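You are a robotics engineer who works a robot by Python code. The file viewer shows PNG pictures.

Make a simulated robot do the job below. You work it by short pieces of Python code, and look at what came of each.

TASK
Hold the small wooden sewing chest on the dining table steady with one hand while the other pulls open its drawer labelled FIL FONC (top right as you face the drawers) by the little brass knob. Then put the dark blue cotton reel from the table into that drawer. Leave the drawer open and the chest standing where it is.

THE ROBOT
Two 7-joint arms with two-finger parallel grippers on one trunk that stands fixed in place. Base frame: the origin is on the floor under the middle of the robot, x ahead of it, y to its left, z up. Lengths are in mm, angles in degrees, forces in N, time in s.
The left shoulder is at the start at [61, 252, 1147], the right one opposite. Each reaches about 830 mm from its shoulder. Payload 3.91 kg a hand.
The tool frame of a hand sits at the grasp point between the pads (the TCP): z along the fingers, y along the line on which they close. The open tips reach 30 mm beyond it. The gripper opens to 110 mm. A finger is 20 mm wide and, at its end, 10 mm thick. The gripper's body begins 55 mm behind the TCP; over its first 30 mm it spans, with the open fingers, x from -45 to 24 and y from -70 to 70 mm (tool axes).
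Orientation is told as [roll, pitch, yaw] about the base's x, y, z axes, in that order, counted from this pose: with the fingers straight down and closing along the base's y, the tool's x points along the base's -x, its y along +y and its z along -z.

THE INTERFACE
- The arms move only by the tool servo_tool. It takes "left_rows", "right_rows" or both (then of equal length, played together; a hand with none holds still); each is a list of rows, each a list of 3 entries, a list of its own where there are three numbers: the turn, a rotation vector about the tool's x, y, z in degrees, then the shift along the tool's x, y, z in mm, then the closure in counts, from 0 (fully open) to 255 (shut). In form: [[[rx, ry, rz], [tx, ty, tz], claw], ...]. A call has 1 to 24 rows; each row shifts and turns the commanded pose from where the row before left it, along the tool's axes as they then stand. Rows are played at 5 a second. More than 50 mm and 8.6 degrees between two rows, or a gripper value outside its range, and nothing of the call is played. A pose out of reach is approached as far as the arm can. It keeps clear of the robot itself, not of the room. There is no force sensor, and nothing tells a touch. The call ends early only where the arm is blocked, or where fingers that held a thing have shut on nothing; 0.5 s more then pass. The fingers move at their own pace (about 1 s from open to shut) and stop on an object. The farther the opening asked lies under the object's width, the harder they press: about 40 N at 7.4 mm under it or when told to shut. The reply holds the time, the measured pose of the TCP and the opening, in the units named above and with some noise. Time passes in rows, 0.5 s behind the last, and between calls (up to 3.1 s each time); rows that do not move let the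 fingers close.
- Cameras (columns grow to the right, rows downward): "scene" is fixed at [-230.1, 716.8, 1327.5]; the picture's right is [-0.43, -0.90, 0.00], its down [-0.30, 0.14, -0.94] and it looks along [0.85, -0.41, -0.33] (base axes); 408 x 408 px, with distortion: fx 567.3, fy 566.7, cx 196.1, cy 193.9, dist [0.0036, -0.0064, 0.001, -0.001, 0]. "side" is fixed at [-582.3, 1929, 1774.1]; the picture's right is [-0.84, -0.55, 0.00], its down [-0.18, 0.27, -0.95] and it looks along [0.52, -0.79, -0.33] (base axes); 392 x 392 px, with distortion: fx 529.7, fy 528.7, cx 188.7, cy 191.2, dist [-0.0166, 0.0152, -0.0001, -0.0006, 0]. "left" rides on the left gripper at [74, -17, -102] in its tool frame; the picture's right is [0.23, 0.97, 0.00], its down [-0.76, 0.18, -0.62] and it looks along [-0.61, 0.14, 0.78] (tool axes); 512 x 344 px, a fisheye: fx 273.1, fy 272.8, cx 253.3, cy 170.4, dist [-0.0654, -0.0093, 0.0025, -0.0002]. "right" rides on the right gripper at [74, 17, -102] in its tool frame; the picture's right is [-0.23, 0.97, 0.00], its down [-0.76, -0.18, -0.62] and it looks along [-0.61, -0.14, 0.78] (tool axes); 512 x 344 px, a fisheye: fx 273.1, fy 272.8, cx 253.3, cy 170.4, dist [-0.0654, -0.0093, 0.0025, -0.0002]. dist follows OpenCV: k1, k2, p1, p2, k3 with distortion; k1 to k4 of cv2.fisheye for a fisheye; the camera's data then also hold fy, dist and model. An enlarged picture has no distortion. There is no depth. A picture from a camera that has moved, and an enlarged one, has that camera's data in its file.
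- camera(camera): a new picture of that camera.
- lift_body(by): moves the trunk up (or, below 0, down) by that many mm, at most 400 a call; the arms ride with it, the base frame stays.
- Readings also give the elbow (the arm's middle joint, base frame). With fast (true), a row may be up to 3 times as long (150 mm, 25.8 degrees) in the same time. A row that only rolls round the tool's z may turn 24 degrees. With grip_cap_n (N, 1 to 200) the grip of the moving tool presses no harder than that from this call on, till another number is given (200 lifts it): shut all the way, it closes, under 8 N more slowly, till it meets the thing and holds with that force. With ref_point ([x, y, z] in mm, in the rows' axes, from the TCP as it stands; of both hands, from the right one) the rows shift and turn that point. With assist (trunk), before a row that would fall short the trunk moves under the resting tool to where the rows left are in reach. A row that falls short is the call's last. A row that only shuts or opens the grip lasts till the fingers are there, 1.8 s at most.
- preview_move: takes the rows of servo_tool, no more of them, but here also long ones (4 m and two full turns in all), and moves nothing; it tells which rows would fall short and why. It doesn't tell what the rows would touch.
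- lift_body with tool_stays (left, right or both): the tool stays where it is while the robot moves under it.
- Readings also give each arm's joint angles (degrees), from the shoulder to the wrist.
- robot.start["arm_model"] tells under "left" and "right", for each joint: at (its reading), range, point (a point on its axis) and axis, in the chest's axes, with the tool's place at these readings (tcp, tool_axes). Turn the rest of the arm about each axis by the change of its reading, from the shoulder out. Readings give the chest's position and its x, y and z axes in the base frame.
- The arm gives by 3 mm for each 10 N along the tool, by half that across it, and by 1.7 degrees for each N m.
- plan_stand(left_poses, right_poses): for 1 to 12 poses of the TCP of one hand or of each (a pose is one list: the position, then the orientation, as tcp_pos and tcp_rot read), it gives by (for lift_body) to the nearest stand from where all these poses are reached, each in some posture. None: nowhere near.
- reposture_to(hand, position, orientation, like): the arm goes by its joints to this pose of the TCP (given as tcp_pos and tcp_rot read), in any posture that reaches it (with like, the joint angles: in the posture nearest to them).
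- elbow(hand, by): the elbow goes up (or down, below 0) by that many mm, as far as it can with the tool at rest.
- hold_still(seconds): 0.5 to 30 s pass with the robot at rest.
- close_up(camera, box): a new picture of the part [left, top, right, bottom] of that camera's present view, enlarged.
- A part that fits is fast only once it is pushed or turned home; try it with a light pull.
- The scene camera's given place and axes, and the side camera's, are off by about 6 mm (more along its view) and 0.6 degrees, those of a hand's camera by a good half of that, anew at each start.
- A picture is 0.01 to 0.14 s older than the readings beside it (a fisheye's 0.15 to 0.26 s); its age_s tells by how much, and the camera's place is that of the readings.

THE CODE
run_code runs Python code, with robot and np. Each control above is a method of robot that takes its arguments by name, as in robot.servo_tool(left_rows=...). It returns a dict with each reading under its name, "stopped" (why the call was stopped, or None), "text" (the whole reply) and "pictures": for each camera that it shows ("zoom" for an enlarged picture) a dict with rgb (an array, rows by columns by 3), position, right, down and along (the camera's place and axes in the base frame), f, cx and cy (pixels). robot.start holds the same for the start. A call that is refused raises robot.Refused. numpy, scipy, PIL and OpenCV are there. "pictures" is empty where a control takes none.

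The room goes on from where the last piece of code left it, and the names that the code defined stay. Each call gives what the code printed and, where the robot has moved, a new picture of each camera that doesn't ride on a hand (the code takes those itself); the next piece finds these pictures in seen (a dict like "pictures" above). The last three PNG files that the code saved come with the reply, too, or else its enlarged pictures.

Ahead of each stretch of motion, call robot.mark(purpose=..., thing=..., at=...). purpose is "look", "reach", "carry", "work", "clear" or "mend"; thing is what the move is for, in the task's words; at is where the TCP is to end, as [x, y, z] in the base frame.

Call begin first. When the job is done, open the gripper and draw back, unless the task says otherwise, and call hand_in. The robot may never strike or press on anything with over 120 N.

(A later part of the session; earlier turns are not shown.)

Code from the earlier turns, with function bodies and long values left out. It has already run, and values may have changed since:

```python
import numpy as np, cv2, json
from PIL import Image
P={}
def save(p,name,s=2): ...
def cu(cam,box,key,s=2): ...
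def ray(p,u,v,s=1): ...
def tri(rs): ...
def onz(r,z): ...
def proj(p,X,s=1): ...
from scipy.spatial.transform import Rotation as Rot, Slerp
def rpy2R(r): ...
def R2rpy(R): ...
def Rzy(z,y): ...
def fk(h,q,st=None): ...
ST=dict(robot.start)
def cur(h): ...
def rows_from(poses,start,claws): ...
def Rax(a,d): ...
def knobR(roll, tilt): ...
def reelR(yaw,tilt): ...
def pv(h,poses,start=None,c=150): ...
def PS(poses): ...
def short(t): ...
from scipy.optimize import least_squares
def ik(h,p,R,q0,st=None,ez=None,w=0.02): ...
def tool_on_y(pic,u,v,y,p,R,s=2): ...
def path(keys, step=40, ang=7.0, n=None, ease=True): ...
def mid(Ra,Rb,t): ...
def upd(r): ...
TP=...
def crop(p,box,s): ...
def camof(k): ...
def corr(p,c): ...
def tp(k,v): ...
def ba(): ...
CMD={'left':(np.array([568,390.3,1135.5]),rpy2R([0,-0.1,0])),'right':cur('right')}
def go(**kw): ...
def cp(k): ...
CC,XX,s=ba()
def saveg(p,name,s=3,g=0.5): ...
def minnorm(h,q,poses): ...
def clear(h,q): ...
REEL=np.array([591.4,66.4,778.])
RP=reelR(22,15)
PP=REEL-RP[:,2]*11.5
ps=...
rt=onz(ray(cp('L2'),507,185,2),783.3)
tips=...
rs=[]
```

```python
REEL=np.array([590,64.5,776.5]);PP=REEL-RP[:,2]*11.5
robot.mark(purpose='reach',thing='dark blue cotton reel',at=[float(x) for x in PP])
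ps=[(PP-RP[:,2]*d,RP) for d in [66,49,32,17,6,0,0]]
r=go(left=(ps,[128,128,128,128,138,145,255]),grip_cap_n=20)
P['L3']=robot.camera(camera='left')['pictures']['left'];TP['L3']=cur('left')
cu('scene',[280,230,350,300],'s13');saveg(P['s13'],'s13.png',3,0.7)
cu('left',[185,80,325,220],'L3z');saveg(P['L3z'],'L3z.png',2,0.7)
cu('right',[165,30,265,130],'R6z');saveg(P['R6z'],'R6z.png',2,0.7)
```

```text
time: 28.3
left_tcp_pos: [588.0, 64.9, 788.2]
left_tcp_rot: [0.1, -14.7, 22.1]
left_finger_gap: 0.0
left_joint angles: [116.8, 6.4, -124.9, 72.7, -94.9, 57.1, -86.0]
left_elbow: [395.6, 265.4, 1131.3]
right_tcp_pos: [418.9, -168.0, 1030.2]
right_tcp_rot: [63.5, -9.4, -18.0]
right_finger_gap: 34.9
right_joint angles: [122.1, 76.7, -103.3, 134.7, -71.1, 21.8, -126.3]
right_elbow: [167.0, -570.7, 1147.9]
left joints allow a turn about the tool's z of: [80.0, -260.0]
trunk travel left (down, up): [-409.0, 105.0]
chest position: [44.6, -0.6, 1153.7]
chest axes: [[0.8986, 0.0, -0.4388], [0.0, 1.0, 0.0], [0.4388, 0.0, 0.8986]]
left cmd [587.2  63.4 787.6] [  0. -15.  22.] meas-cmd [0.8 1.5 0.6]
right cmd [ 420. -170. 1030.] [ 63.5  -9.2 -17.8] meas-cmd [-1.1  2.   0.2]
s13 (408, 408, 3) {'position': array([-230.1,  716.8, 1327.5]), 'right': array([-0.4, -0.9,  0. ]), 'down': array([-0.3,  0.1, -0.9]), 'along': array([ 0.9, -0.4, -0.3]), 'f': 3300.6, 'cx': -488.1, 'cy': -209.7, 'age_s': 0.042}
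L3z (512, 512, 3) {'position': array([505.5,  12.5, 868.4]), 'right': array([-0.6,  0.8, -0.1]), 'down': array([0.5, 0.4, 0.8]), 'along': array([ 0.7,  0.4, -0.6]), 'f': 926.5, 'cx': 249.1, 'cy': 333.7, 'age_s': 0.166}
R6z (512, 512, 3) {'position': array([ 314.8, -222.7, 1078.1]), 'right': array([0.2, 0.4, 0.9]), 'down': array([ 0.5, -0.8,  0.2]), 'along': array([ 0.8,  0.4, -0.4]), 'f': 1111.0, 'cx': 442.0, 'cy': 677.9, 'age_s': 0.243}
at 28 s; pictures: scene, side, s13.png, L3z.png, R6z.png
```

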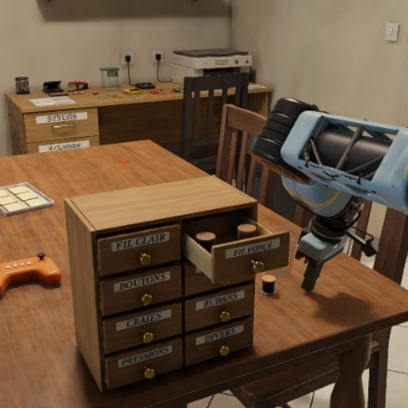

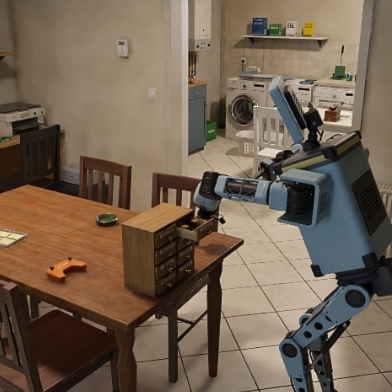

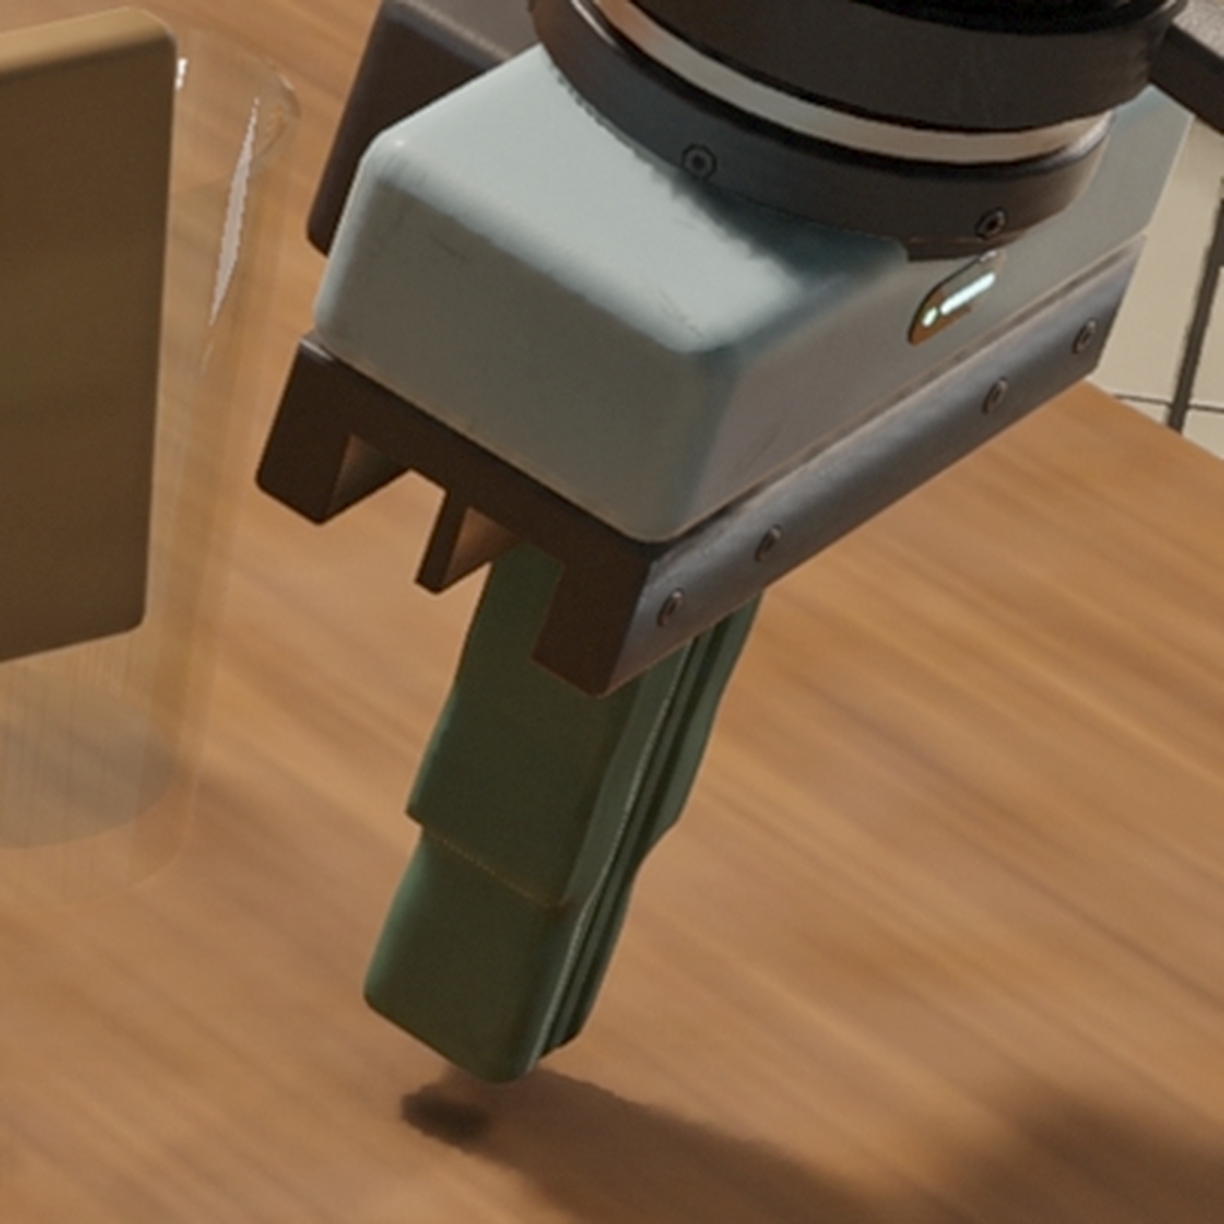

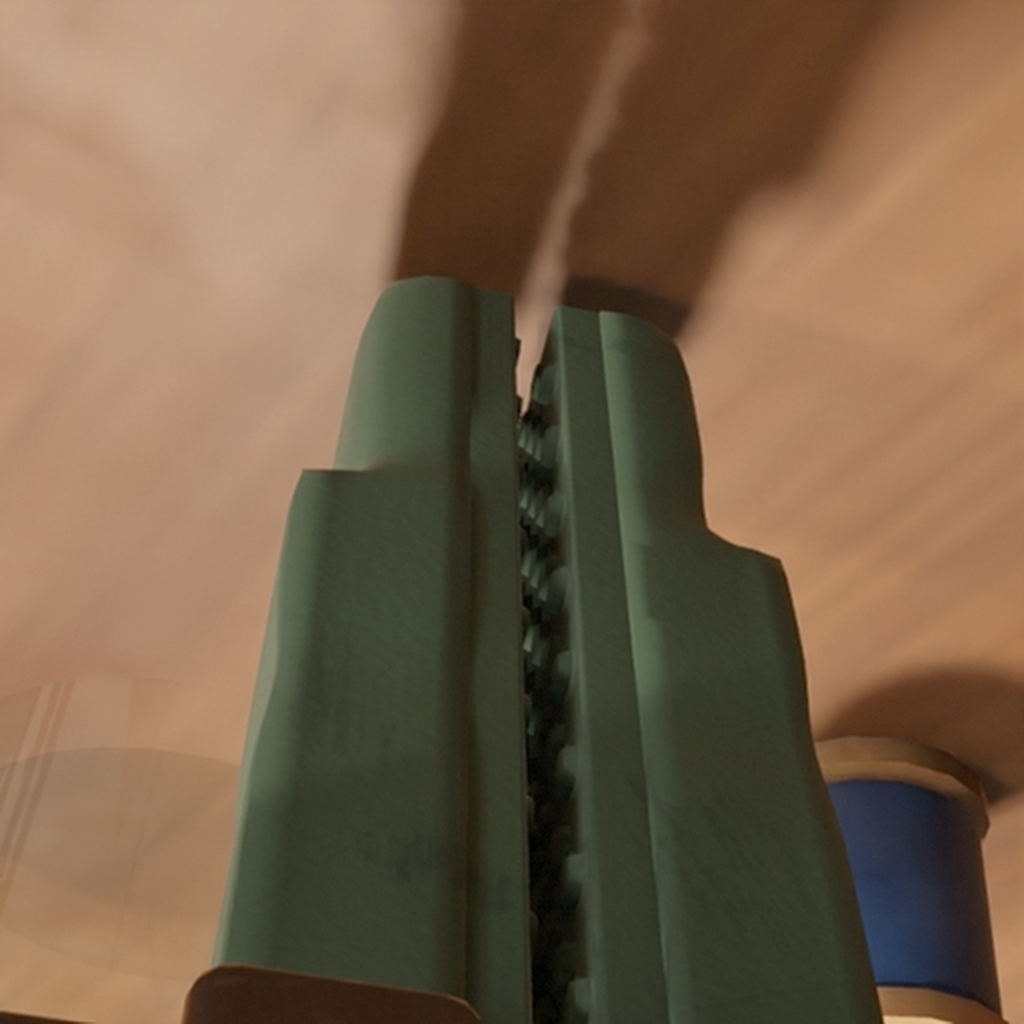

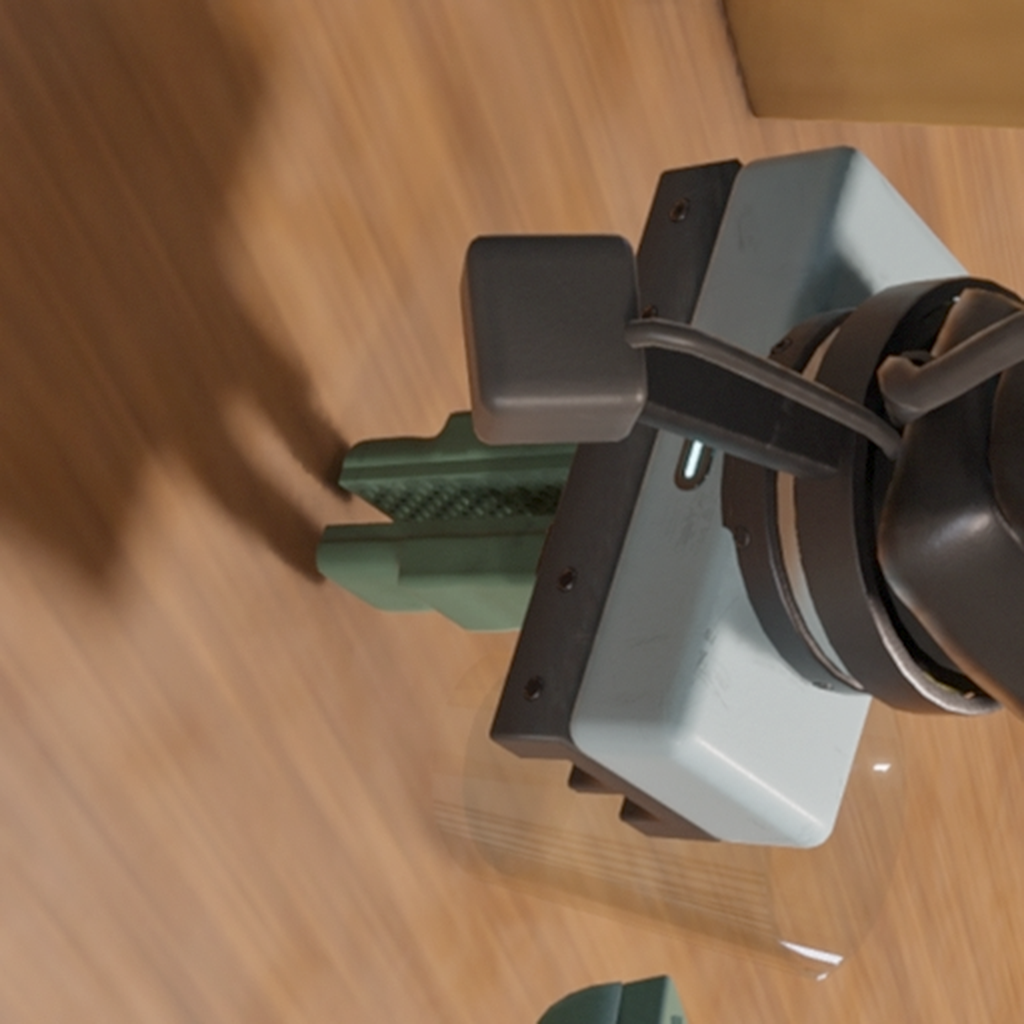

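```python
cu('scene',[240,225,325,310],'s14');saveg(P['s14'],'s14.png',3,0.7)
P['L3']=robot.camera(camera='left')['pictures']['left'];save(P['L3'],'L3.png')
cu('side',[150,195,230,275],'d10',2)
print('reel base on table',onz(ray(cp('s0'),268.5,291),751.5),'top',onz(ray(cp('s0'),268.5,278.5),783))
print('front of bottom flange',onz(ray(cp('L3z'),880,738,2),749))
print('glass earlier ->s14',[proj(cp('s14'),onz(ray(cp('s2'),u,v),752),3) for u,v in[(104,265),(208,265),(156,290)]])
```

```text
s14 (408, 408, 3) {'position': array([-230.1,  716.8, 1327.5]), 'right': array([-0.4, -0.9,  0. ]), 'down': array([-0.3,  0.1, -0.9]), 'along': array([ 0.9, -0.4, -0.3]), 'f': 2721.2, 'cx': -210.6, 'cy': -149.4, 'age_s': 0.042}
d10 (392, 392, 3) {'position': array([-582.3, 1929. , 1774.1]), 'right': array([-0.8, -0.5,  0. ]), 'down': array([-0.2,  0.3, -0.9]), 'along': array([ 0.5, -0.8, -0.3]), 'f': 2588.0, 'cx': 189.5, 'cy': -18.7, 'age_s': 0.044}
reel base on table [634.4 135.4 751.5] top [630.2 139.6 783. ]
front of bottom flange [620.7 131.6 749. ]
glass earlier ->s14 [array([368.6, 720.3]), array([735.7, 720.3]), array([552.2, 808.5])]
at 28 s; pictures: s14.png, L3.png, d10.png
```

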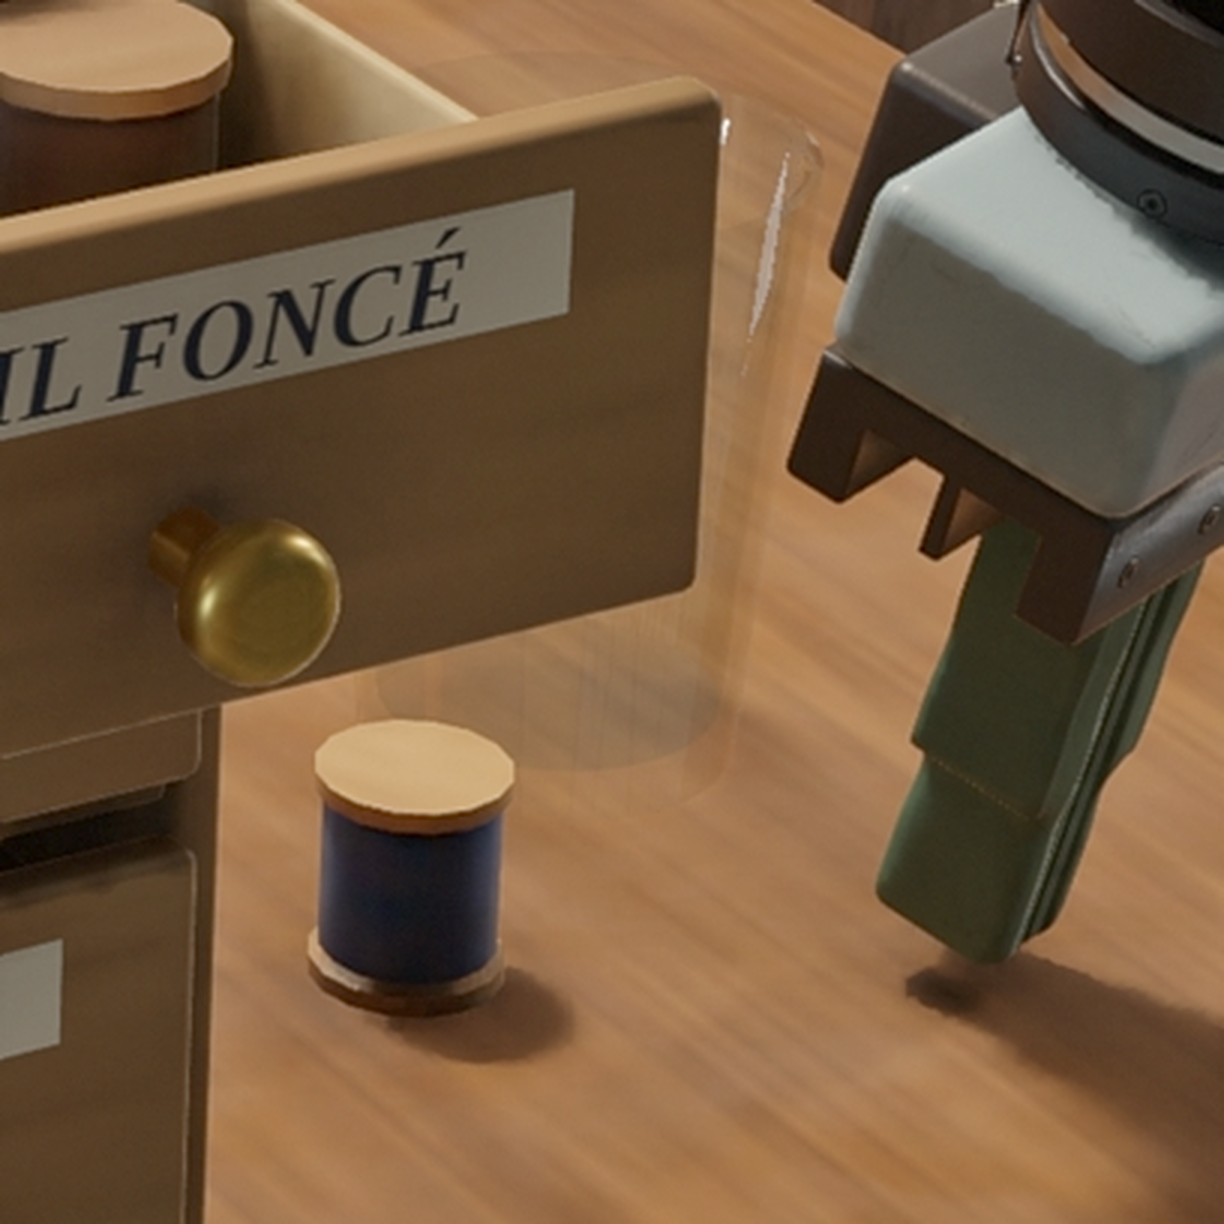

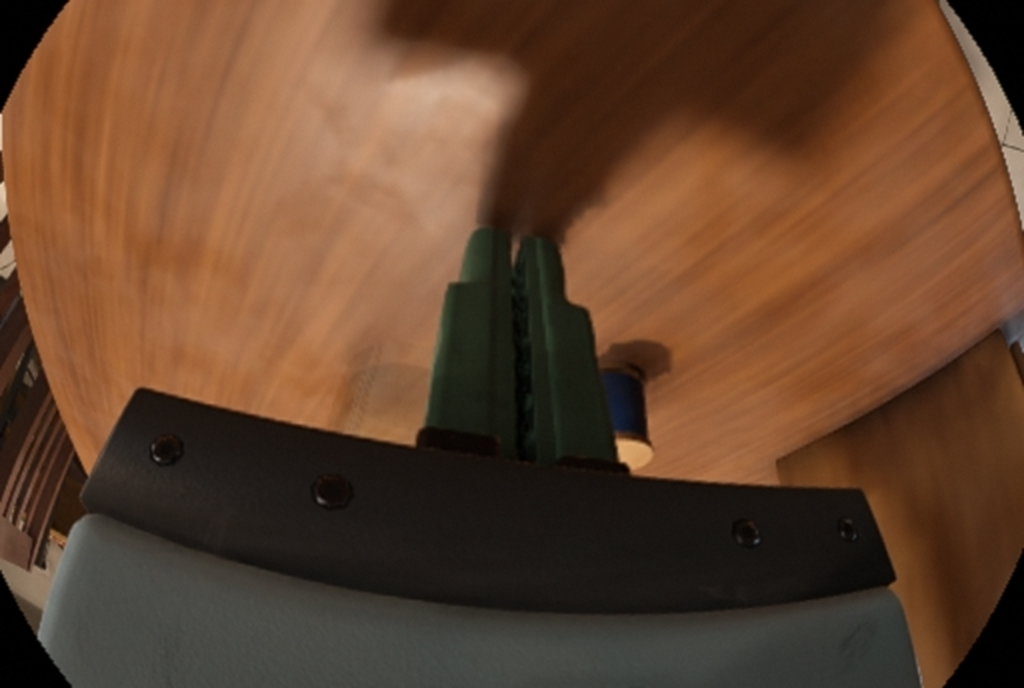

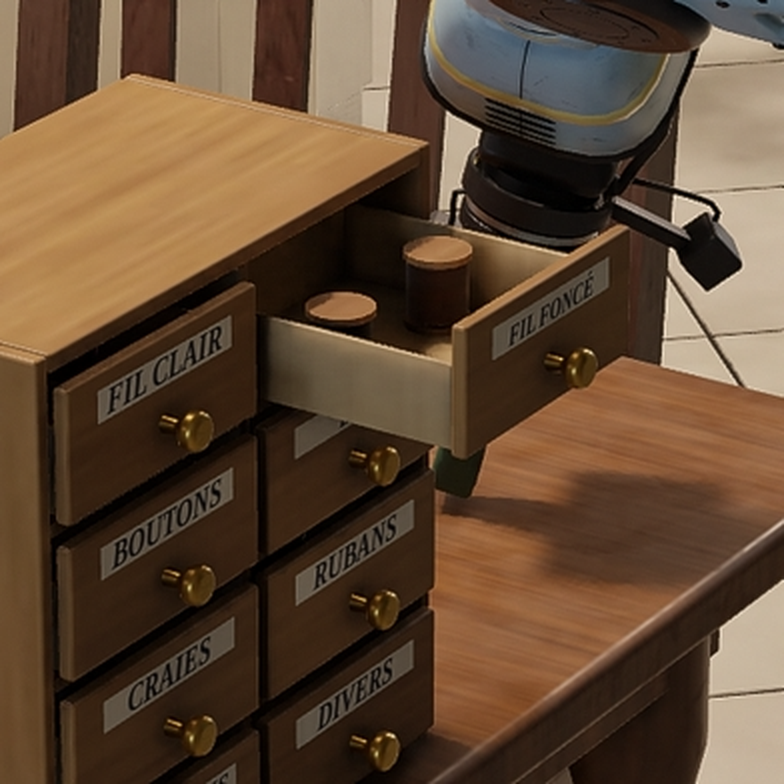

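```python
print(onz(ray(cp('s14'),415,766,3),783.0),onz(ray(cp('s12'),524,853,3),783.0))
cu('left',[280,165,350,240],'L4z');saveg(P['L4z'],'L4z.png',2,0.7)
def draw(key,q,st,name,s=3):
    p=cp(key);im=cv2.resize(P[key]['rgb'],None,fx=s,fy=s,interpolation=cv2.INTER_CUBIC);pts=fk('left',q,st)[2]
    a=pts[4]-pts[5];L=np.linalg.norm(a);a/=L;u=np.cross(a,[0,0,1.]);u/=np.linalg.norm(u);v=np.cross(a,u)
    for d,r_ in [(0,45),(50,55),(100,60),(150,60),(200,55),(250,45)]:
        c=np.array([proj(p,pts[5]+a*d+r_*(np.cos(t)*u+np.sin(t)*v),s) for t in np.linspace(0,2*np.pi,40)]).astype(np.int32)
        cv2.polylines(im,[c],True,(255,0,0),1)
    Image.fromarray(im).save(name)
P['R7']=robot.camera(camera='right')['pictures']['right']
draw('R7',ST['left_joint angles'],ST,'R7.png',3)
P['s15']=robot.close_up(camera='scene',box=[200,80,400,280])['pictures']['zoom']
draw('s15',ST['left_joint angles'],ST,'s15.png',3)
```

```text
[631.2 138.3 783. ] [592.7  65.3 783. ]
L4z (512, 512, 3) {'position': array([505.5,  12.5, 868.4]), 'right': array([-0.6,  0.8, -0.1]), 'down': array([0.5, 0.4, 0.8]), 'along': array([ 0.7,  0.4, -0.6]), 'f': 1721.3, 'cx': -159.0, 'cy': 35.3, 'age_s': 0.166}
at 28 s; pictures: L4z.png, R7.png, s15.png
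```

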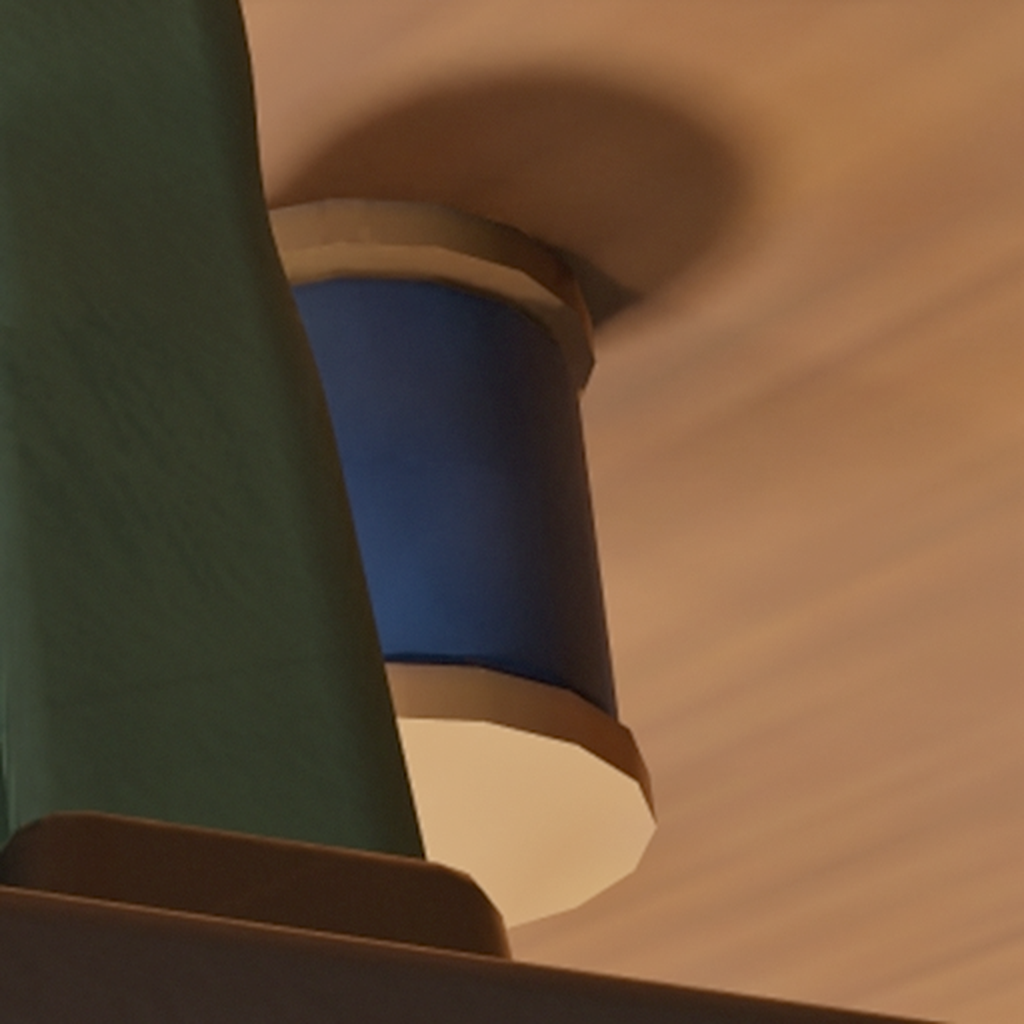

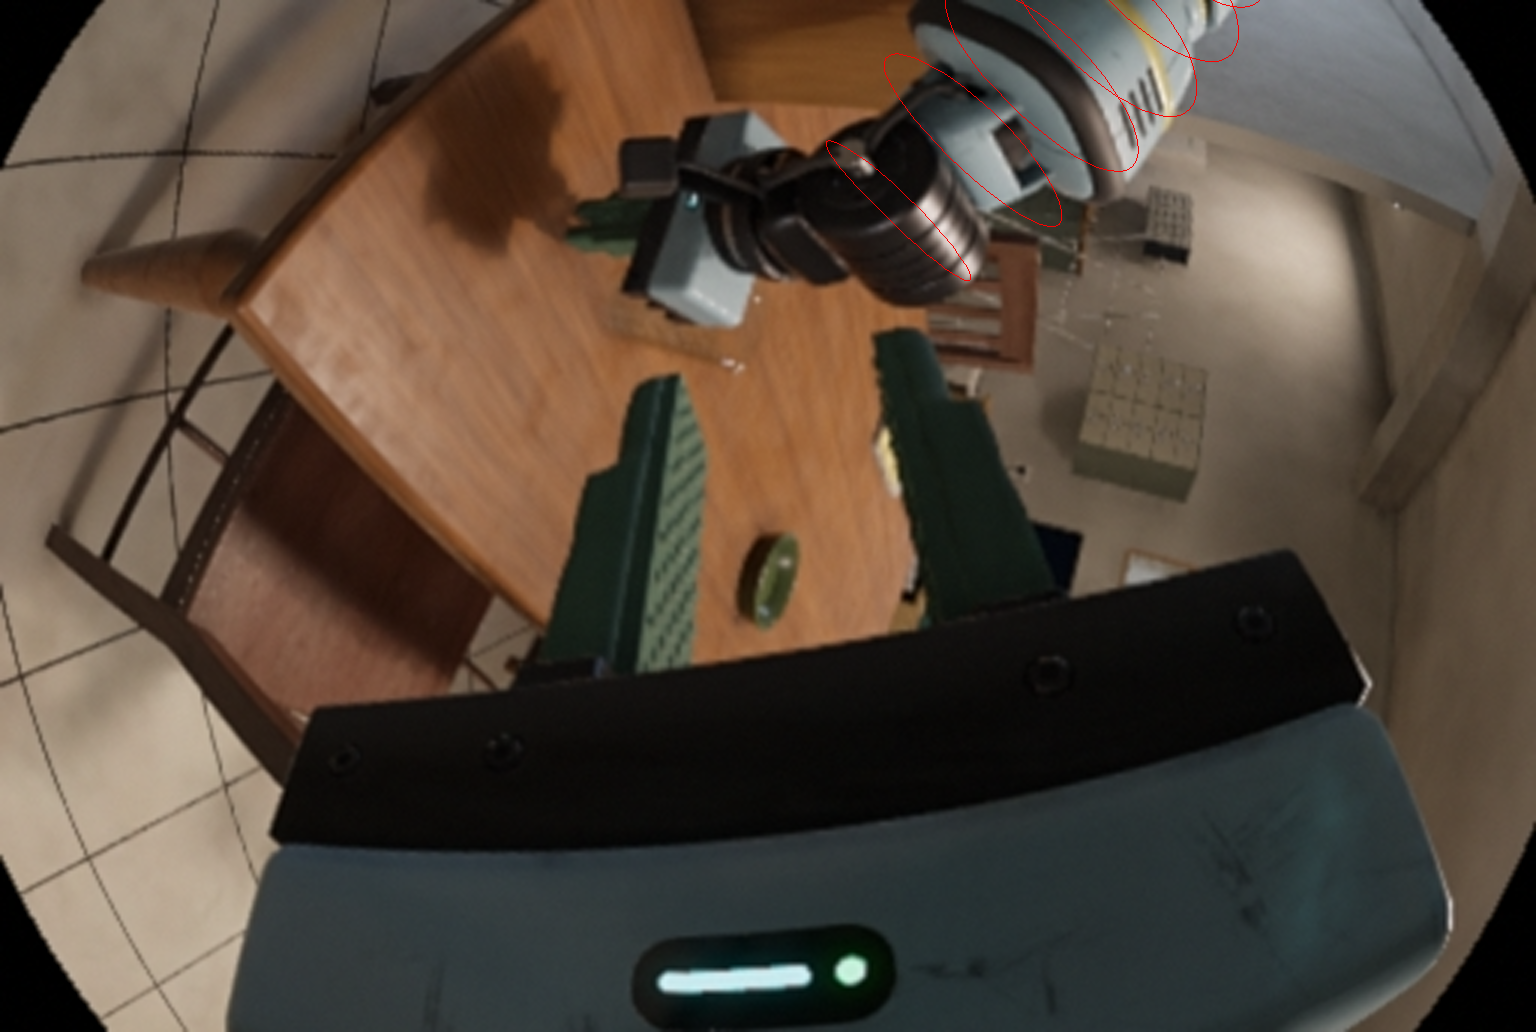

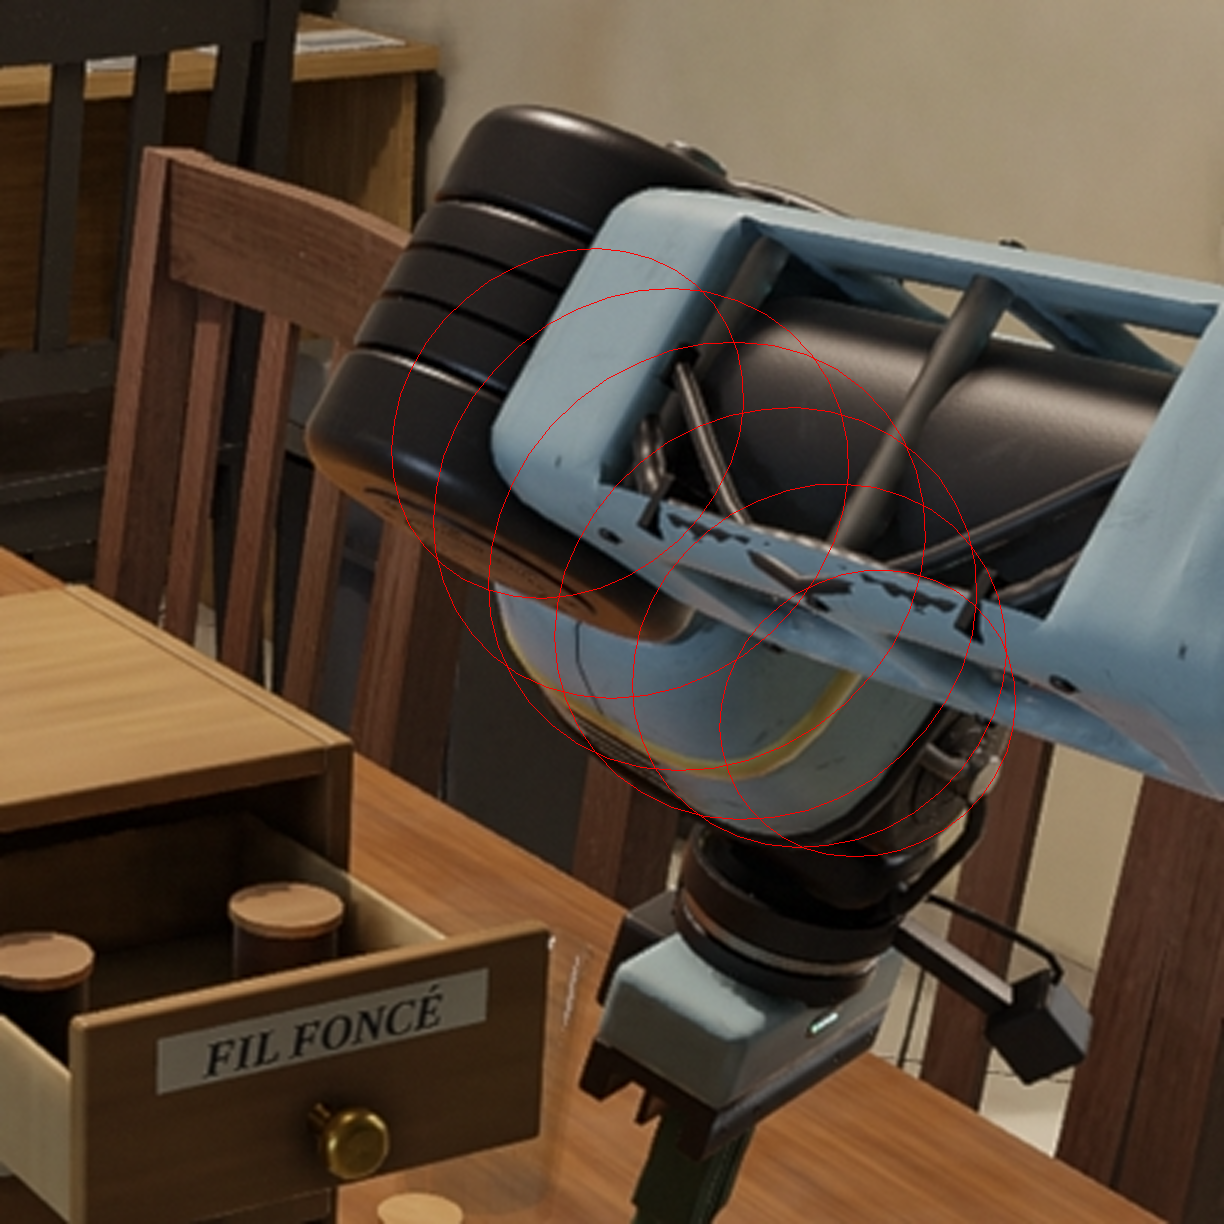

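```python
g1=tri([ray(cp('s2'),164,101),ray(cp('Rz2'),563,793,2)]);print('glass top',g1,[onz(ray(cp('Rz2'),u,v,2),g1[0][2]) for u,v in [(402,800),(724,780),(570,663),(550,922)]])
GL=g1[0]
BOX=[(np.array([481,266,750.]),np.array([630,535,1018.])),(np.array([472,273,750.]),np.array([481,535,1006.])),(np.array([382,272,950.]),np.array([481,398,1006.]))]
def dbox(X): return np.min([np.linalg.norm(X-np.clip(X,lo,hi),axis=1).min() for lo,hi in BOX])
tt=np.linspace(0,2*np.pi,24,endpoint=False)
def ring(c,a,r):
    u=np.cross(a,[0.3,0.1,1.]);u/=np.linalg.norm(u);v=np.cross(a,u);return c+r*(np.outer(np.cos(tt),u)+np.outer(np.sin(tt),v))
def armclear(q):
    p,R,pts=fk('left',q,ST);a=pts[4]-pts[5];a/=np.linalg.norm(a)
    X=[ring(pts[5]+a*d,a,np.interp(d,[0,60,80,170,200,260],[55,50,65,65,55,48])) for d in range(0,261,10)]
    e=np.cross(pts[3]-pts[1],pts[5]-pts[3]);e/=np.linalg.norm(e)
    X+=[ring(pts[3]+e*s_,e,56) for s_ in(-58,58)]
    return dbox(np.vstack(X))
def boxpts(lo,hi,n=5): return np.array(np.meshgrid(*[np.linspace(a,b,max(2,int((b-a)/n)+1)) for a,b in zip(lo,hi)])).reshape(3,-1).T
def handpts(gap):
    g=gap/2
    return np.vstack([boxpts([-10,g,0],[10,g+10,30]),boxpts([-10,-g-10,0],[10,-g,30]),boxpts([-12,g,-55],[12,g+16,6]),boxpts([-12,-g-16,-55],[12,-g,6]),boxpts([-25,-62,-105],[25,62,-55]),boxpts([-45,-40,-110],[-24,40,-65]),boxpts([55,-37,-135],[105,3,-88])])
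def glassd(X):
    rr=np.linalg.norm(X[:,:2]-GL[:2],axis=1);z=X[:,2];rg=np.interp(z,[751,GL[2]],[27,36.5])
    return np.hypot(np.maximum(rr-rg,0),np.maximum(z-GL[2],0)).min()
HP=handpts(48)
print('now',armclear(ST['left_joint angles']))
REEL2=np.array([630,138,776.])
for tilt in [0,10,15,20,25,30]:
  for yaw in [-20,0,20,40,60,80]:
    R=reelR(yaw,tilt);p=REEL2-R[:,2]*11.5
    q=minnorm('left',ST['left_joint angles'],path([CMD['left'],(p,R)],n=3,ease=False))[-1]
    q2,e,el=ik('left',p,R,q,ST,ez=fk('left',q,ST)[2][3][2]+35)
    print(tilt,yaw,'glass %.0f'%glassd(p+HP@R.T),'arm %.0f'%armclear(q),'raised %.0f'%armclear(q2),q2,'%.1f'%e)
```

```text
glass top (array([678.7,  81.9, 848.3]), [0.6, 0.6]) [array([671.9,  46.6, 848.3]), array([682.7, 116.6, 848.3]), array([644. ,  86.9, 848.3]), array([714. ,  74.6, 848.3])]
now 41.36764238303277
0 -20 glass 4 arm 0 raised 7 [ 117.8    5.9 -137.3   51.6  -54.8   56.3 -166.1] 0.0
0 0 glass 0 arm 0 raised 8 [ 117.9    5.9 -137.6   51.6  -54.5   56.2 -146.2] 0.0
0 20 glass 0 arm 0 raised 8 [ 118.     5.8 -137.9   51.6  -54.2   56.1 -126.3] 0.0
0 40 glass 0 arm 0 raised 9 [ 118.1    5.7 -138.2   51.7  -53.8   55.9 -106.4] 0.0
0 60 glass 0 arm 0 raised 9 [ 118.2    5.6 -138.5   51.7  -53.5   55.8  -86.5] 0.0
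0 80 glass 0 arm 0 raised 9 [ 118.3    5.4 -138.9   51.7  -53.1   55.7  -66.6] 0.0
10 -20 glass 10 arm 0 raised 0 [ 120.8   12.  -136.    65.8  -68.3   43.3 -153.9] 0.0
10 0 glass 0 arm 0 raised 5 [ 121.4    9.9 -137.7   65.7  -70.4   44.5 -130.5] 0.0
10 20 glass 0 arm 0 raised 15 [ 121.5    7.5 -139.1   63.9  -70.2   47.2 -109.7] 0.0
10 40 glass 0 arm 0 raised 24 [ 121.1    4.9 -140.4   60.6  -67.6   50.7  -91.2] 0.0
10 60 glass 0 arm 4 raised 32 [ 120.3    2.3 -142.1   56.   -63.    54.5  -74.8] 0.0
10 80 glass 0 arm 10 raised 38 [ 119.2   -0.5 -144.7   50.3  -56.4   58.3  -60. ] 0.0
15 -20 glass 14 arm 0 raised 0 [ 122.3   13.6 -137.7   71.3  -75.1   36.7 -146.7] 0.0
15 0 glass 5 arm 0 raised 5 [ 123.2   10.5 -139.7   71.1  -78.8   39.3 -121.1] 0.0
15 20 glass 0 arm 0 raised 20 [ 123.2    7.2 -141.1   68.7  -78.3   43.8 -100.3] 0.0
15 40 glass 0 arm 4 raised 33 [ 122.4    3.7 -142.4   64.1  -74.1   49.1  -83.4] 0.0
15 60 glass 0 arm 16 raised 43 [ 121.1    0.1 -144.3   57.4  -67.    54.6  -69.4] 0.0
15 80 glass 0 arm 23 raised 53 [ 119.    -3.4 -147.    49.   -58.3   60.4  -57.2] 0.1
20 -20 glass 19 arm 0 raised 0 [ 124.    14.3 -140.5   76.1  -83.4   30.  -137.2] 0.0
20 0 glass 12 arm 0 raised 6 [ 124.9   10.4 -142.5   75.9  -88.9   34.7 -109.6] 0.0
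20 20 glass 0 arm 0 raised 25 [ 124.6    6.2 -143.5   72.8  -87.    41.3  -90. ] 0.0
20 40 glass 0 arm 13 raised 41 [ 123.5    2.  -144.5   66.9  -80.3   48.2  -75.6] 0.0
20 60 glass 0 arm 26 raised 56 [ 121.6   -2.4 -146.7   58.3  -70.4   55.1  -64.4] 0.0
20 80 glass 0 arm 33 raised 64 [ 117.9   -5.5 -147.    47.2  -62.6   63.7  -54.2] 0.5
25 -20 glass 20 arm 0 raised 0 [ 125.7   14.1 -144.3   80.2  -95.7   23.6 -123.3] 0.0
25 0 glass 11 arm 0 raised 7 [ 126.3    9.7 -145.3   79.9 -101.4   31.7  -95.6] 0.0
25 20 glass 0 arm 0 raised 30 [ 125.7    4.9 -145.9   76.2  -96.2   40.1  -79. ] 0.0
25 40 glass 0 arm 21 raised 50 [ 124.3   -0.1 -146.8   69.1  -86.1   48.2  -67.8] 0.0
25 60 glass 0 arm 36 raised 65 [ 121.2   -4.  -147.    58.8  -75.8   57.2  -59.3] 0.2
25 80 glass 0 arm 45 raised 71 [ 116.4   -7.5 -147.    44.9  -66.6   67.2  -52. ] 0.8
30 -20 glass 19 arm 0 raised 0 [ 126.7   14.1 -147.    83.6 -115.5   20.1 -102.9] 0.1
30 0 glass 10 arm 0 raised 6 [ 126.8    9.4 -147.    83.4 -115.9   31.4  -80.8] 0.1
30 20 glass 3 arm 5 raised 33 [ 126.     4.  -147.    79.1 -106.3   41.3  -68.4] 0.1
30 40 glass 0 arm 29 raised 55 [ 124.    -1.1 -147.    70.9  -93.5   50.4  -60.6] 0.2
30 60 glass 0 arm 44 raised 74 [ 120.3   -5.5 -147.    58.8  -81.    60.1  -54.9] 0.4
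30 80 glass 0 arm 51 raised 77 [ 114.5   -9.6 -147.    42.   -70.5   71.   -50.4] 1.2
at 28 s; pictures: none, as the robot has not moved
```

```python
def ikq3(p,R,q0,q3):
    def f(q):
        pp,RR,pts=fk('left',q,ST);return list(pp-p)+list(3*Rot.from_matrix(R.T@RR).as_rotvec(degrees=True))+[q[2]-q3]
    return least_squares(f,q0).x
HP=handpts(46)
for tilt in [15,20,25,30,35,40,45,50]:
  for yaw in [15,22,30,40,50]:
    R=reelR(yaw,tilt);out=[]
    for zt in [762,768]:
        c=np.array([631,138,(zt+783)/2+2]);d=(c[2]-zt)/np.cos(np.radians(tilt));p=c-R[:,2]*(30-d)
        q=ikq3(p,R,ST['left_joint angles'],-142)
        out.append('tip %d glass %.0f arm %.0f'%(zt,glassd(p+HP@R.T),armclear(q)))
    print(tilt,yaw,out,q,fk('left',q,ST)[2][3])
```

```text
15 15 ['tip 762 glass 0 arm 20', 'tip 768 glass 5 arm 23'] [ 125.2    7.7 -142.    70.9  -77.1   42.1 -105. ] [ 394.3  277.8 1174.7]
15 22 ['tip 762 glass 0 arm 25', 'tip 768 glass 3 arm 28'] [ 124.9    6.7 -142.    69.7  -76.7   44.2  -98.3] [ 394.9  271.8 1173. ]
15 30 ['tip 762 glass 0 arm 29', 'tip 768 glass 2 arm 33'] [ 124.5    5.5 -142.    68.   -75.8   46.6  -91.2] [ 395.5  264.8 1170.4]
15 40 ['tip 762 glass 0 arm 35', 'tip 768 glass 0 arm 38'] [ 123.7    4.  -142.    65.3  -73.9   49.7  -83.1] [ 396.   256.  1166.3]
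15 50 ['tip 762 glass 0 arm 39', 'tip 768 glass 0 arm 42'] [ 122.8    2.5 -142.    62.1  -71.6   52.9  -75.7] [ 396.3  247.4 1161. ]
20 15 ['tip 762 glass 1 arm 20', 'tip 768 glass 6 arm 23'] [ 125.7    8.2 -142.    75.3  -88.8   40.9  -93.9] [ 393.8  280.7 1177.5]
20 22 ['tip 762 glass 0 arm 26', 'tip 768 glass 4 arm 29'] [ 125.4    6.8 -142.    73.8  -87.5   43.5  -87.9] [ 394.6  272.7 1175.6]
20 30 ['tip 762 glass 0 arm 32', 'tip 768 glass 1 arm 35'] [ 124.8    5.3 -142.    71.5  -85.5   46.5  -81.8] [ 395.4  263.5 1172.6]
20 40 ['tip 762 glass 0 arm 39', 'tip 768 glass 0 arm 42'] [ 124.     3.3 -142.    68.2  -82.3   50.3  -75. ] [ 396.   252.1 1167.6]
20 50 ['tip 762 glass 0 arm 45', 'tip 768 glass 0 arm 48'] [ 122.8    1.4 -142.    64.1  -78.7   54.1  -68.9] [ 396.2  241.1 1161.1]
25 15 ['tip 762 glass 3 arm 18', 'tip 768 glass 7 arm 22'] [ 125.8    8.5 -142.    79.  -100.6   41.3  -82.9] [ 393.7  282.3 1177.8]
25 22 ['tip 762 glass 0 arm 26', 'tip 768 glass 5 arm 29'] [ 125.4    6.8 -142.    77.1  -98.2   44.3  -77.9] [ 394.6  272.4 1175.8]
25 30 ['tip 762 glass 0 arm 34', 'tip 768 glass 1 arm 37'] [ 124.8    4.8 -142.    74.5  -94.9   47.7  -72.9] [ 395.4  261.1 1172.5]
25 40 ['tip 762 glass 0 arm 43', 'tip 768 glass 0 arm 46'] [ 123.8    2.5 -142.    70.4  -90.2   51.9  -67.4] [ 396.   247.3 1166.7]
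25 50 ['tip 762 glass 0 arm 52', 'tip 768 glass 0 arm 55'] [ 122.5    0.2 -142.    65.5  -85.3   56.2  -62.7] [ 396.   234.1 1159. ]
30 15 ['tip 762 glass 7 arm 18', 'tip 768 glass 8 arm 20'] [ 125.4    8.6 -142.    82.  -111.7   43.2  -72.8] [ 393.8  282.9 1175.7]
30 22 ['tip 762 glass 1 arm 26', 'tip 768 glass 5 arm 29'] [ 125.     6.6 -142.    79.9 -108.1   46.4  -68.8] [ 394.9  271.1 1173.6]
30 30 ['tip 762 glass 0 arm 35', 'tip 768 glass 2 arm 39'] [ 124.4    4.3 -142.    76.8 -103.5   50.   -64.8] [ 395.7  257.9 1170. ]
30 40 ['tip 762 glass 0 arm 47', 'tip 768 glass 0 arm 50'] [ 123.3    1.5 -142.    72.1  -97.4   54.4  -60.7] [ 396.1  241.8 1163.6]
30 50 ['tip 762 glass 0 arm 59', 'tip 768 glass 0 arm 61'] [ 121.8   -1.1 -142.    66.4  -91.3   58.8  -57.3] [ 395.7  226.7 1154.9]
35 15 ['tip 762 glass 8 arm 15', 'tip 768 glass 8 arm 19'] [ 124.6    8.6 -142.    84.5 -121.5   46.2  -64.1] [ 394.2  282.7 1171.2]
35 22 ['tip 762 glass 5 arm 25', 'tip 768 glass 6 arm 29'] [ 124.2    6.2 -142.    82.  -116.8   49.6  -60.9] [ 395.4  269.1 1169.1]
35 30 ['tip 762 glass 0 arm 37', 'tip 768 glass 4 arm 40'] [ 123.6    3.6 -142.    78.6 -111.2   53.2  -57.9] [ 396.1  254.  1165.4]
35 40 ['tip 762 glass 0 arm 52', 'tip 768 glass 0 arm 55'] [ 122.4    0.5 -142.    73.2 -103.9   57.6  -55. ] [ 396.1  235.9 1158.5]
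35 50 ['tip 762 glass 0 arm 65', 'tip 768 glass 0 arm 68'] [ 120.8   -2.4 -142.    66.7  -96.8   62.   -52.7] [ 395.1  219.  1148.8]
40 15 ['tip 762 glass 7 arm 12', 'tip 768 glass 8 arm 16'] [ 123.5    8.4 -142.    86.2 -130.1   50.1  -57. ] [ 394.8  281.8 1164.5]
40 22 ['tip 762 glass 6 arm 25', 'tip 768 glass 6 arm 27'] [ 123.1    5.8 -142.    83.5 -124.5   53.5  -54.5] [ 395.9  266.6 1162.4]
40 30 ['tip 762 glass 4 arm 40', 'tip 768 glass 4 arm 42'] [ 122.4    2.9 -142.    79.7 -117.9   57.   -52.2] [ 396.4  249.7 1158.6]
40 40 ['tip 762 glass 0 arm 56', 'tip 768 glass 0 arm 59'] [ 121.2   -0.5 -142.    73.8 -109.7   61.3  -50.2] [ 396.   229.8 1151.3]
40 50 ['tip 762 glass 0 arm 69', 'tip 768 glass 0 arm 73'] [ 119.4   -3.7 -142.    66.6 -101.8   65.6  -48.9] [ 394.3  211.4 1140.7]
45 15 ['tip 762 glass 7 arm 13', 'tip 768 glass 7 arm 14'] [ 121.9    8.2 -142.    87.4 -137.4   54.6  -51.4] [ 395.3  280.3 1155.7]
45 22 ['tip 762 glass 6 arm 26', 'tip 768 glass 7 arm 29'] [ 121.6    5.3 -142.    84.4 -131.1   57.9  -49.4] [ 396.4  263.6 1153.7]
45 30 ['tip 762 glass 4 arm 42', 'tip 768 glass 4 arm 45'] [ 120.9    2.1 -142.    80.3 -123.9   61.3  -47.6] [ 396.6  245.3 1149.8]
45 40 ['tip 762 glass 0 arm 59', 'tip 768 glass 0 arm 63'] [ 119.6   -1.6 -142.    73.8 -114.9   65.3  -46.3] [ 395.6  223.8 1142.1]
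45 50 ['tip 762 glass 0 arm 67', 'tip 768 glass 0 arm 71'] [ 117.7   -5.  -142.    65.9 -106.4   69.5  -45.9] [ 393.   204.  1130.8]
50 15 ['tip 762 glass 6 arm 15', 'tip 768 glass 7 arm 17'] [ 120.1    7.8 -142.    87.9 -143.8   59.3  -47. ] [ 395.6  278.4 1145.1]
50 22 ['tip 762 glass 6 arm 29', 'tip 768 glass 7 arm 31'] [ 119.7    4.7 -142.    84.7 -137.    62.5  -45.4] [ 396.6  260.5 1143. ]
50 30 ['tip 762 glass 4 arm 44', 'tip 768 glass 5 arm 47'] [ 119.1    1.4 -142.    80.2 -129.2   65.7  -44.1] [ 396.5  240.8 1139. ]
50 40 ['tip 762 glass 1 arm 57', 'tip 768 glass 3 arm 62'] [ 117.7   -2.6 -142.    73.2 -119.7   69.5  -43.4] [ 394.8  218.  1131.1]
50 50 ['tip 762 glass 0 arm 67', 'tip 768 glass 0 arm 70'] [ 115.6   -6.2 -142.    64.6 -110.9   73.4  -43.6] [ 391.2  196.9 1119. ]
at 28 s; pictures: none, as the robot has not moved
```

```python
def shift(a,b,box):
    x0,y0,x1,y1=box;A=cv2.cvtColor(P[a]['rgb'],cv2.COLOR_RGB2GRAY)[y0:y1,x0:x1].astype(np.float32);B=cv2.cvtColor(P[b]['rgb'],cv2.COLOR_RGB2GRAY)[y0:y1,x0:x1].astype(np.float32)
    cc,M=cv2.findTransformECC(A,B,np.eye(2,3,dtype=np.float32),cv2.MOTION_TRANSLATION);return round(cc,3),M[:,2].round(3).tolist()
print('glass shift px (0.37 mm/px)',shift('s12','s13',(66,20,100,125)))
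HP=handpts(40)
def poseG(yaw,tilt,roll,zt,xy=(631,138)):
    R=Rax('z',yaw)@Rax('x',roll)@rpy2R([0,-tilt,0]);c=np.array([xy[0],xy[1],(zt+783)/2+2]);d=(c[2]-zt)/-R[2,2];return c-R[:,2]*(30-d),R
for tilt in [15,20,25,30]:
  for yaw in [-10,0,8,15]:
    out=[]
    for roll in [0,4,8]:
        p,R=poseG(yaw,tilt,roll,765);q=ikq3(p,R,ST['left_joint angles'],-143)
        out.append('roll %d glass %.0f arm %.0f'%(roll,glassd(p+HP@R.T),armclear(q)))
    print(tilt,yaw,out)
# gripper body corners, from the scene picture
p,R=cur('left')
for v in ([24,62,-55],[-24,62,-55],[24,-62,-55],[24,58,-55],[-24,58,-55],[24,-58,-55],[-45,30,-75],[-45,40,-65],[10,10,30]): print(v,proj(cp('s13'),p+R@np.array(v),3)+[-10,-24])
```

```text
glass shift px (0.37 mm/px) (0.891, [-0.10100000351667404, -0.7940000295639038])
15 -10 ['roll 0 glass 16 arm 7', 'roll 4 glass 15 arm 17', 'roll 8 glass 13 arm 26']
15 0 ['roll 0 glass 8 arm 13', 'roll 4 glass 6 arm 23', 'roll 8 glass 6 arm 33']
15 8 ['roll 0 glass 5 arm 19', 'roll 4 glass 1 arm 29', 'roll 8 glass 0 arm 37']
15 15 ['roll 0 glass 3 arm 24', 'roll 4 glass 0 arm 33', 'roll 8 glass 0 arm 41']
20 -10 ['roll 0 glass 18 arm 3', 'roll 4 glass 18 arm 10', 'roll 8 glass 16 arm 19']
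20 0 ['roll 0 glass 14 arm 10', 'roll 4 glass 13 arm 19', 'roll 8 glass 13 arm 28']
20 8 ['roll 0 glass 7 arm 17', 'roll 4 glass 5 arm 27', 'roll 8 glass 5 arm 35']
20 15 ['roll 0 glass 4 arm 24', 'roll 4 glass 1 arm 33', 'roll 8 glass 0 arm 41']
25 -10 ['roll 0 glass 17 arm 0', 'roll 4 glass 17 arm 3', 'roll 8 glass 18 arm 12']
25 0 ['roll 0 glass 14 arm 6', 'roll 4 glass 14 arm 15', 'roll 8 glass 15 arm 24']
25 8 ['roll 0 glass 12 arm 14', 'roll 4 glass 11 arm 24', 'roll 8 glass 11 arm 32']
25 15 ['roll 0 glass 6 arm 22', 'roll 4 glass 3 arm 31', 'roll 8 glass 4 arm 40']
30 -10 ['roll 0 glass 16 arm 0', 'roll 4 glass 17 arm 0', 'roll 8 glass 17 arm 6']
30 0 ['roll 0 glass 13 arm 1', 'roll 4 glass 13 arm 10', 'roll 8 glass 14 arm 19']
30 8 ['roll 0 glass 12 arm 12', 'roll 4 glass 12 arm 21', 'roll 8 glass 12 arm 30']
30 15 ['roll 0 glass 10 arm 21', 'roll 4 glass 9 arm 30', 'roll 8 glass 9 arm 38']
[24, 62, -55] [572.8 721.6]
[-24, 62, -55] [207.3 489.8]
[24, -62, -55] [1138.5  350.8]
[24, 58, -55] [592.5 708.7]
[-24, 58, -55] [227.5 477.8]
[24, -58, -55] [1121.6  361.9]
[-45, 30, -75] [261.3 154.4]
[-45, 40, -65] [187.6 255.5]
[10, 10, 30] [ 497.7 1087.3]
at 28 s; pictures: none, as the robot has not moved
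```

```python
def handpts(gap):
    g=gap/2
    return np.vstack([boxpts([-10,g,0],[10,g+10,30]),boxpts([-10,-g-10,0],[10,-g,30]),boxpts([-11,g,-55],[11,g+15,6]),boxpts([-11,-g-15,-55],[11,-g,6]),boxpts([-24,-58,-105],[24,58,-55]),boxpts([-45,-35,-110],[-24,35,-65]),boxpts([55,-37,-135],[105,3,-88])])
HP=handpts(43)
PG,RG=poseG(6,18,2,763.5,(630,138));print(PG,R2rpy(RG))
p0,Rc=CMD['left']
ps=path([CMD['left'],(p0-Rc[:,2]*32+[0,6,0],mid(Rc,RG,.15)),((p0+PG)/2-RG[:,2]*60+[-4,6,0],mid(Rc,RG,.7)),(PG-RG[:,2]*62,RG)],n=7)
qs=minnorm('left',ST['left_joint angles'],ps)
for (p,R),q in zip(ps,qs): print(p,'glass %.0f arm %.0f'%(glassd(p+HP@R.T),armclear(q)),q,fk('left',q,ST)[2][3])
for q3 in(-135,-140,-143):
    q=ikq3(*ps[-1],qs[-1],q3);qq=minnorm('left',q,[(PG-RG[:,2]*d,RG) for d in(40,20,0)])
    print(q3,fk('left',q,ST)[2][3],[round(armclear(x)) for x in qq],qq[-1])
print([round(glassd(PG-RG[:,2]*d+HP@RG.T)) for d in(40,20,10,0)])
```

```text
[624.6 136.8 792. ] [  2.1 -18.    5.4]
[583.7  63.7 798.7] glass 41 arm 46 [ 118.5    7.2 -124.9   75.6  -95.5   57.5  -85. ] [ 396.3  268.5 1142.3]
[579.6  66.  817.4] glass 50 arm 51 [ 121.     8.6 -124.6   79.2  -95.4   58.3  -85.2] [ 395.6  276.5 1157.2]
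[580.2  74.9 831.6] glass 46 arm 50 [ 123.1   10.5 -124.6   82.   -95.7   58.2  -88.1] [ 393.9  287.9 1168.9]
[582.   91.7 843. ] glass 40 arm 48 [ 125.    13.4 -125.    85.   -96.4   57.5  -91.6] [ 390.6  304.8 1179.2]
[585.7 108.  848.1] glass 36 arm 43 [ 126.    15.9 -125.6   86.6  -97.1   56.5  -95.4] [ 387.4  319.1 1184.3]
[597.9 124.3 850.6] glass 26 arm 35 [ 126.1   17.7 -125.8   85.4  -96.8   55.4 -100.9] [ 385.1  329.4 1184.4]
[605.8 132.8 850.9] glass 22 arm 30 [ 125.9   18.4 -125.9   84.2  -96.5   54.8 -104.1] [ 384.2  333.7 1183. ]
-135 [ 384.7  312.8 1209.3] [30, 19, 7] [ 122.5   11.5 -136.    73.9  -90.5   44.3 -106.9]
-140 [ 384.1  298.9 1222.7] [39, 27, 17] [ 124.6    9.  -140.9   73.9  -86.    40.8 -107.1]
-143 [ 383.4  289.6 1230.3] [43, 33, 22] [ 125.8    7.5 -143.9   73.9  -83.1   38.7 -107.4]
[18, 15, 14, 6]
at 28 s; pictures: none, as the robot has not moved
```

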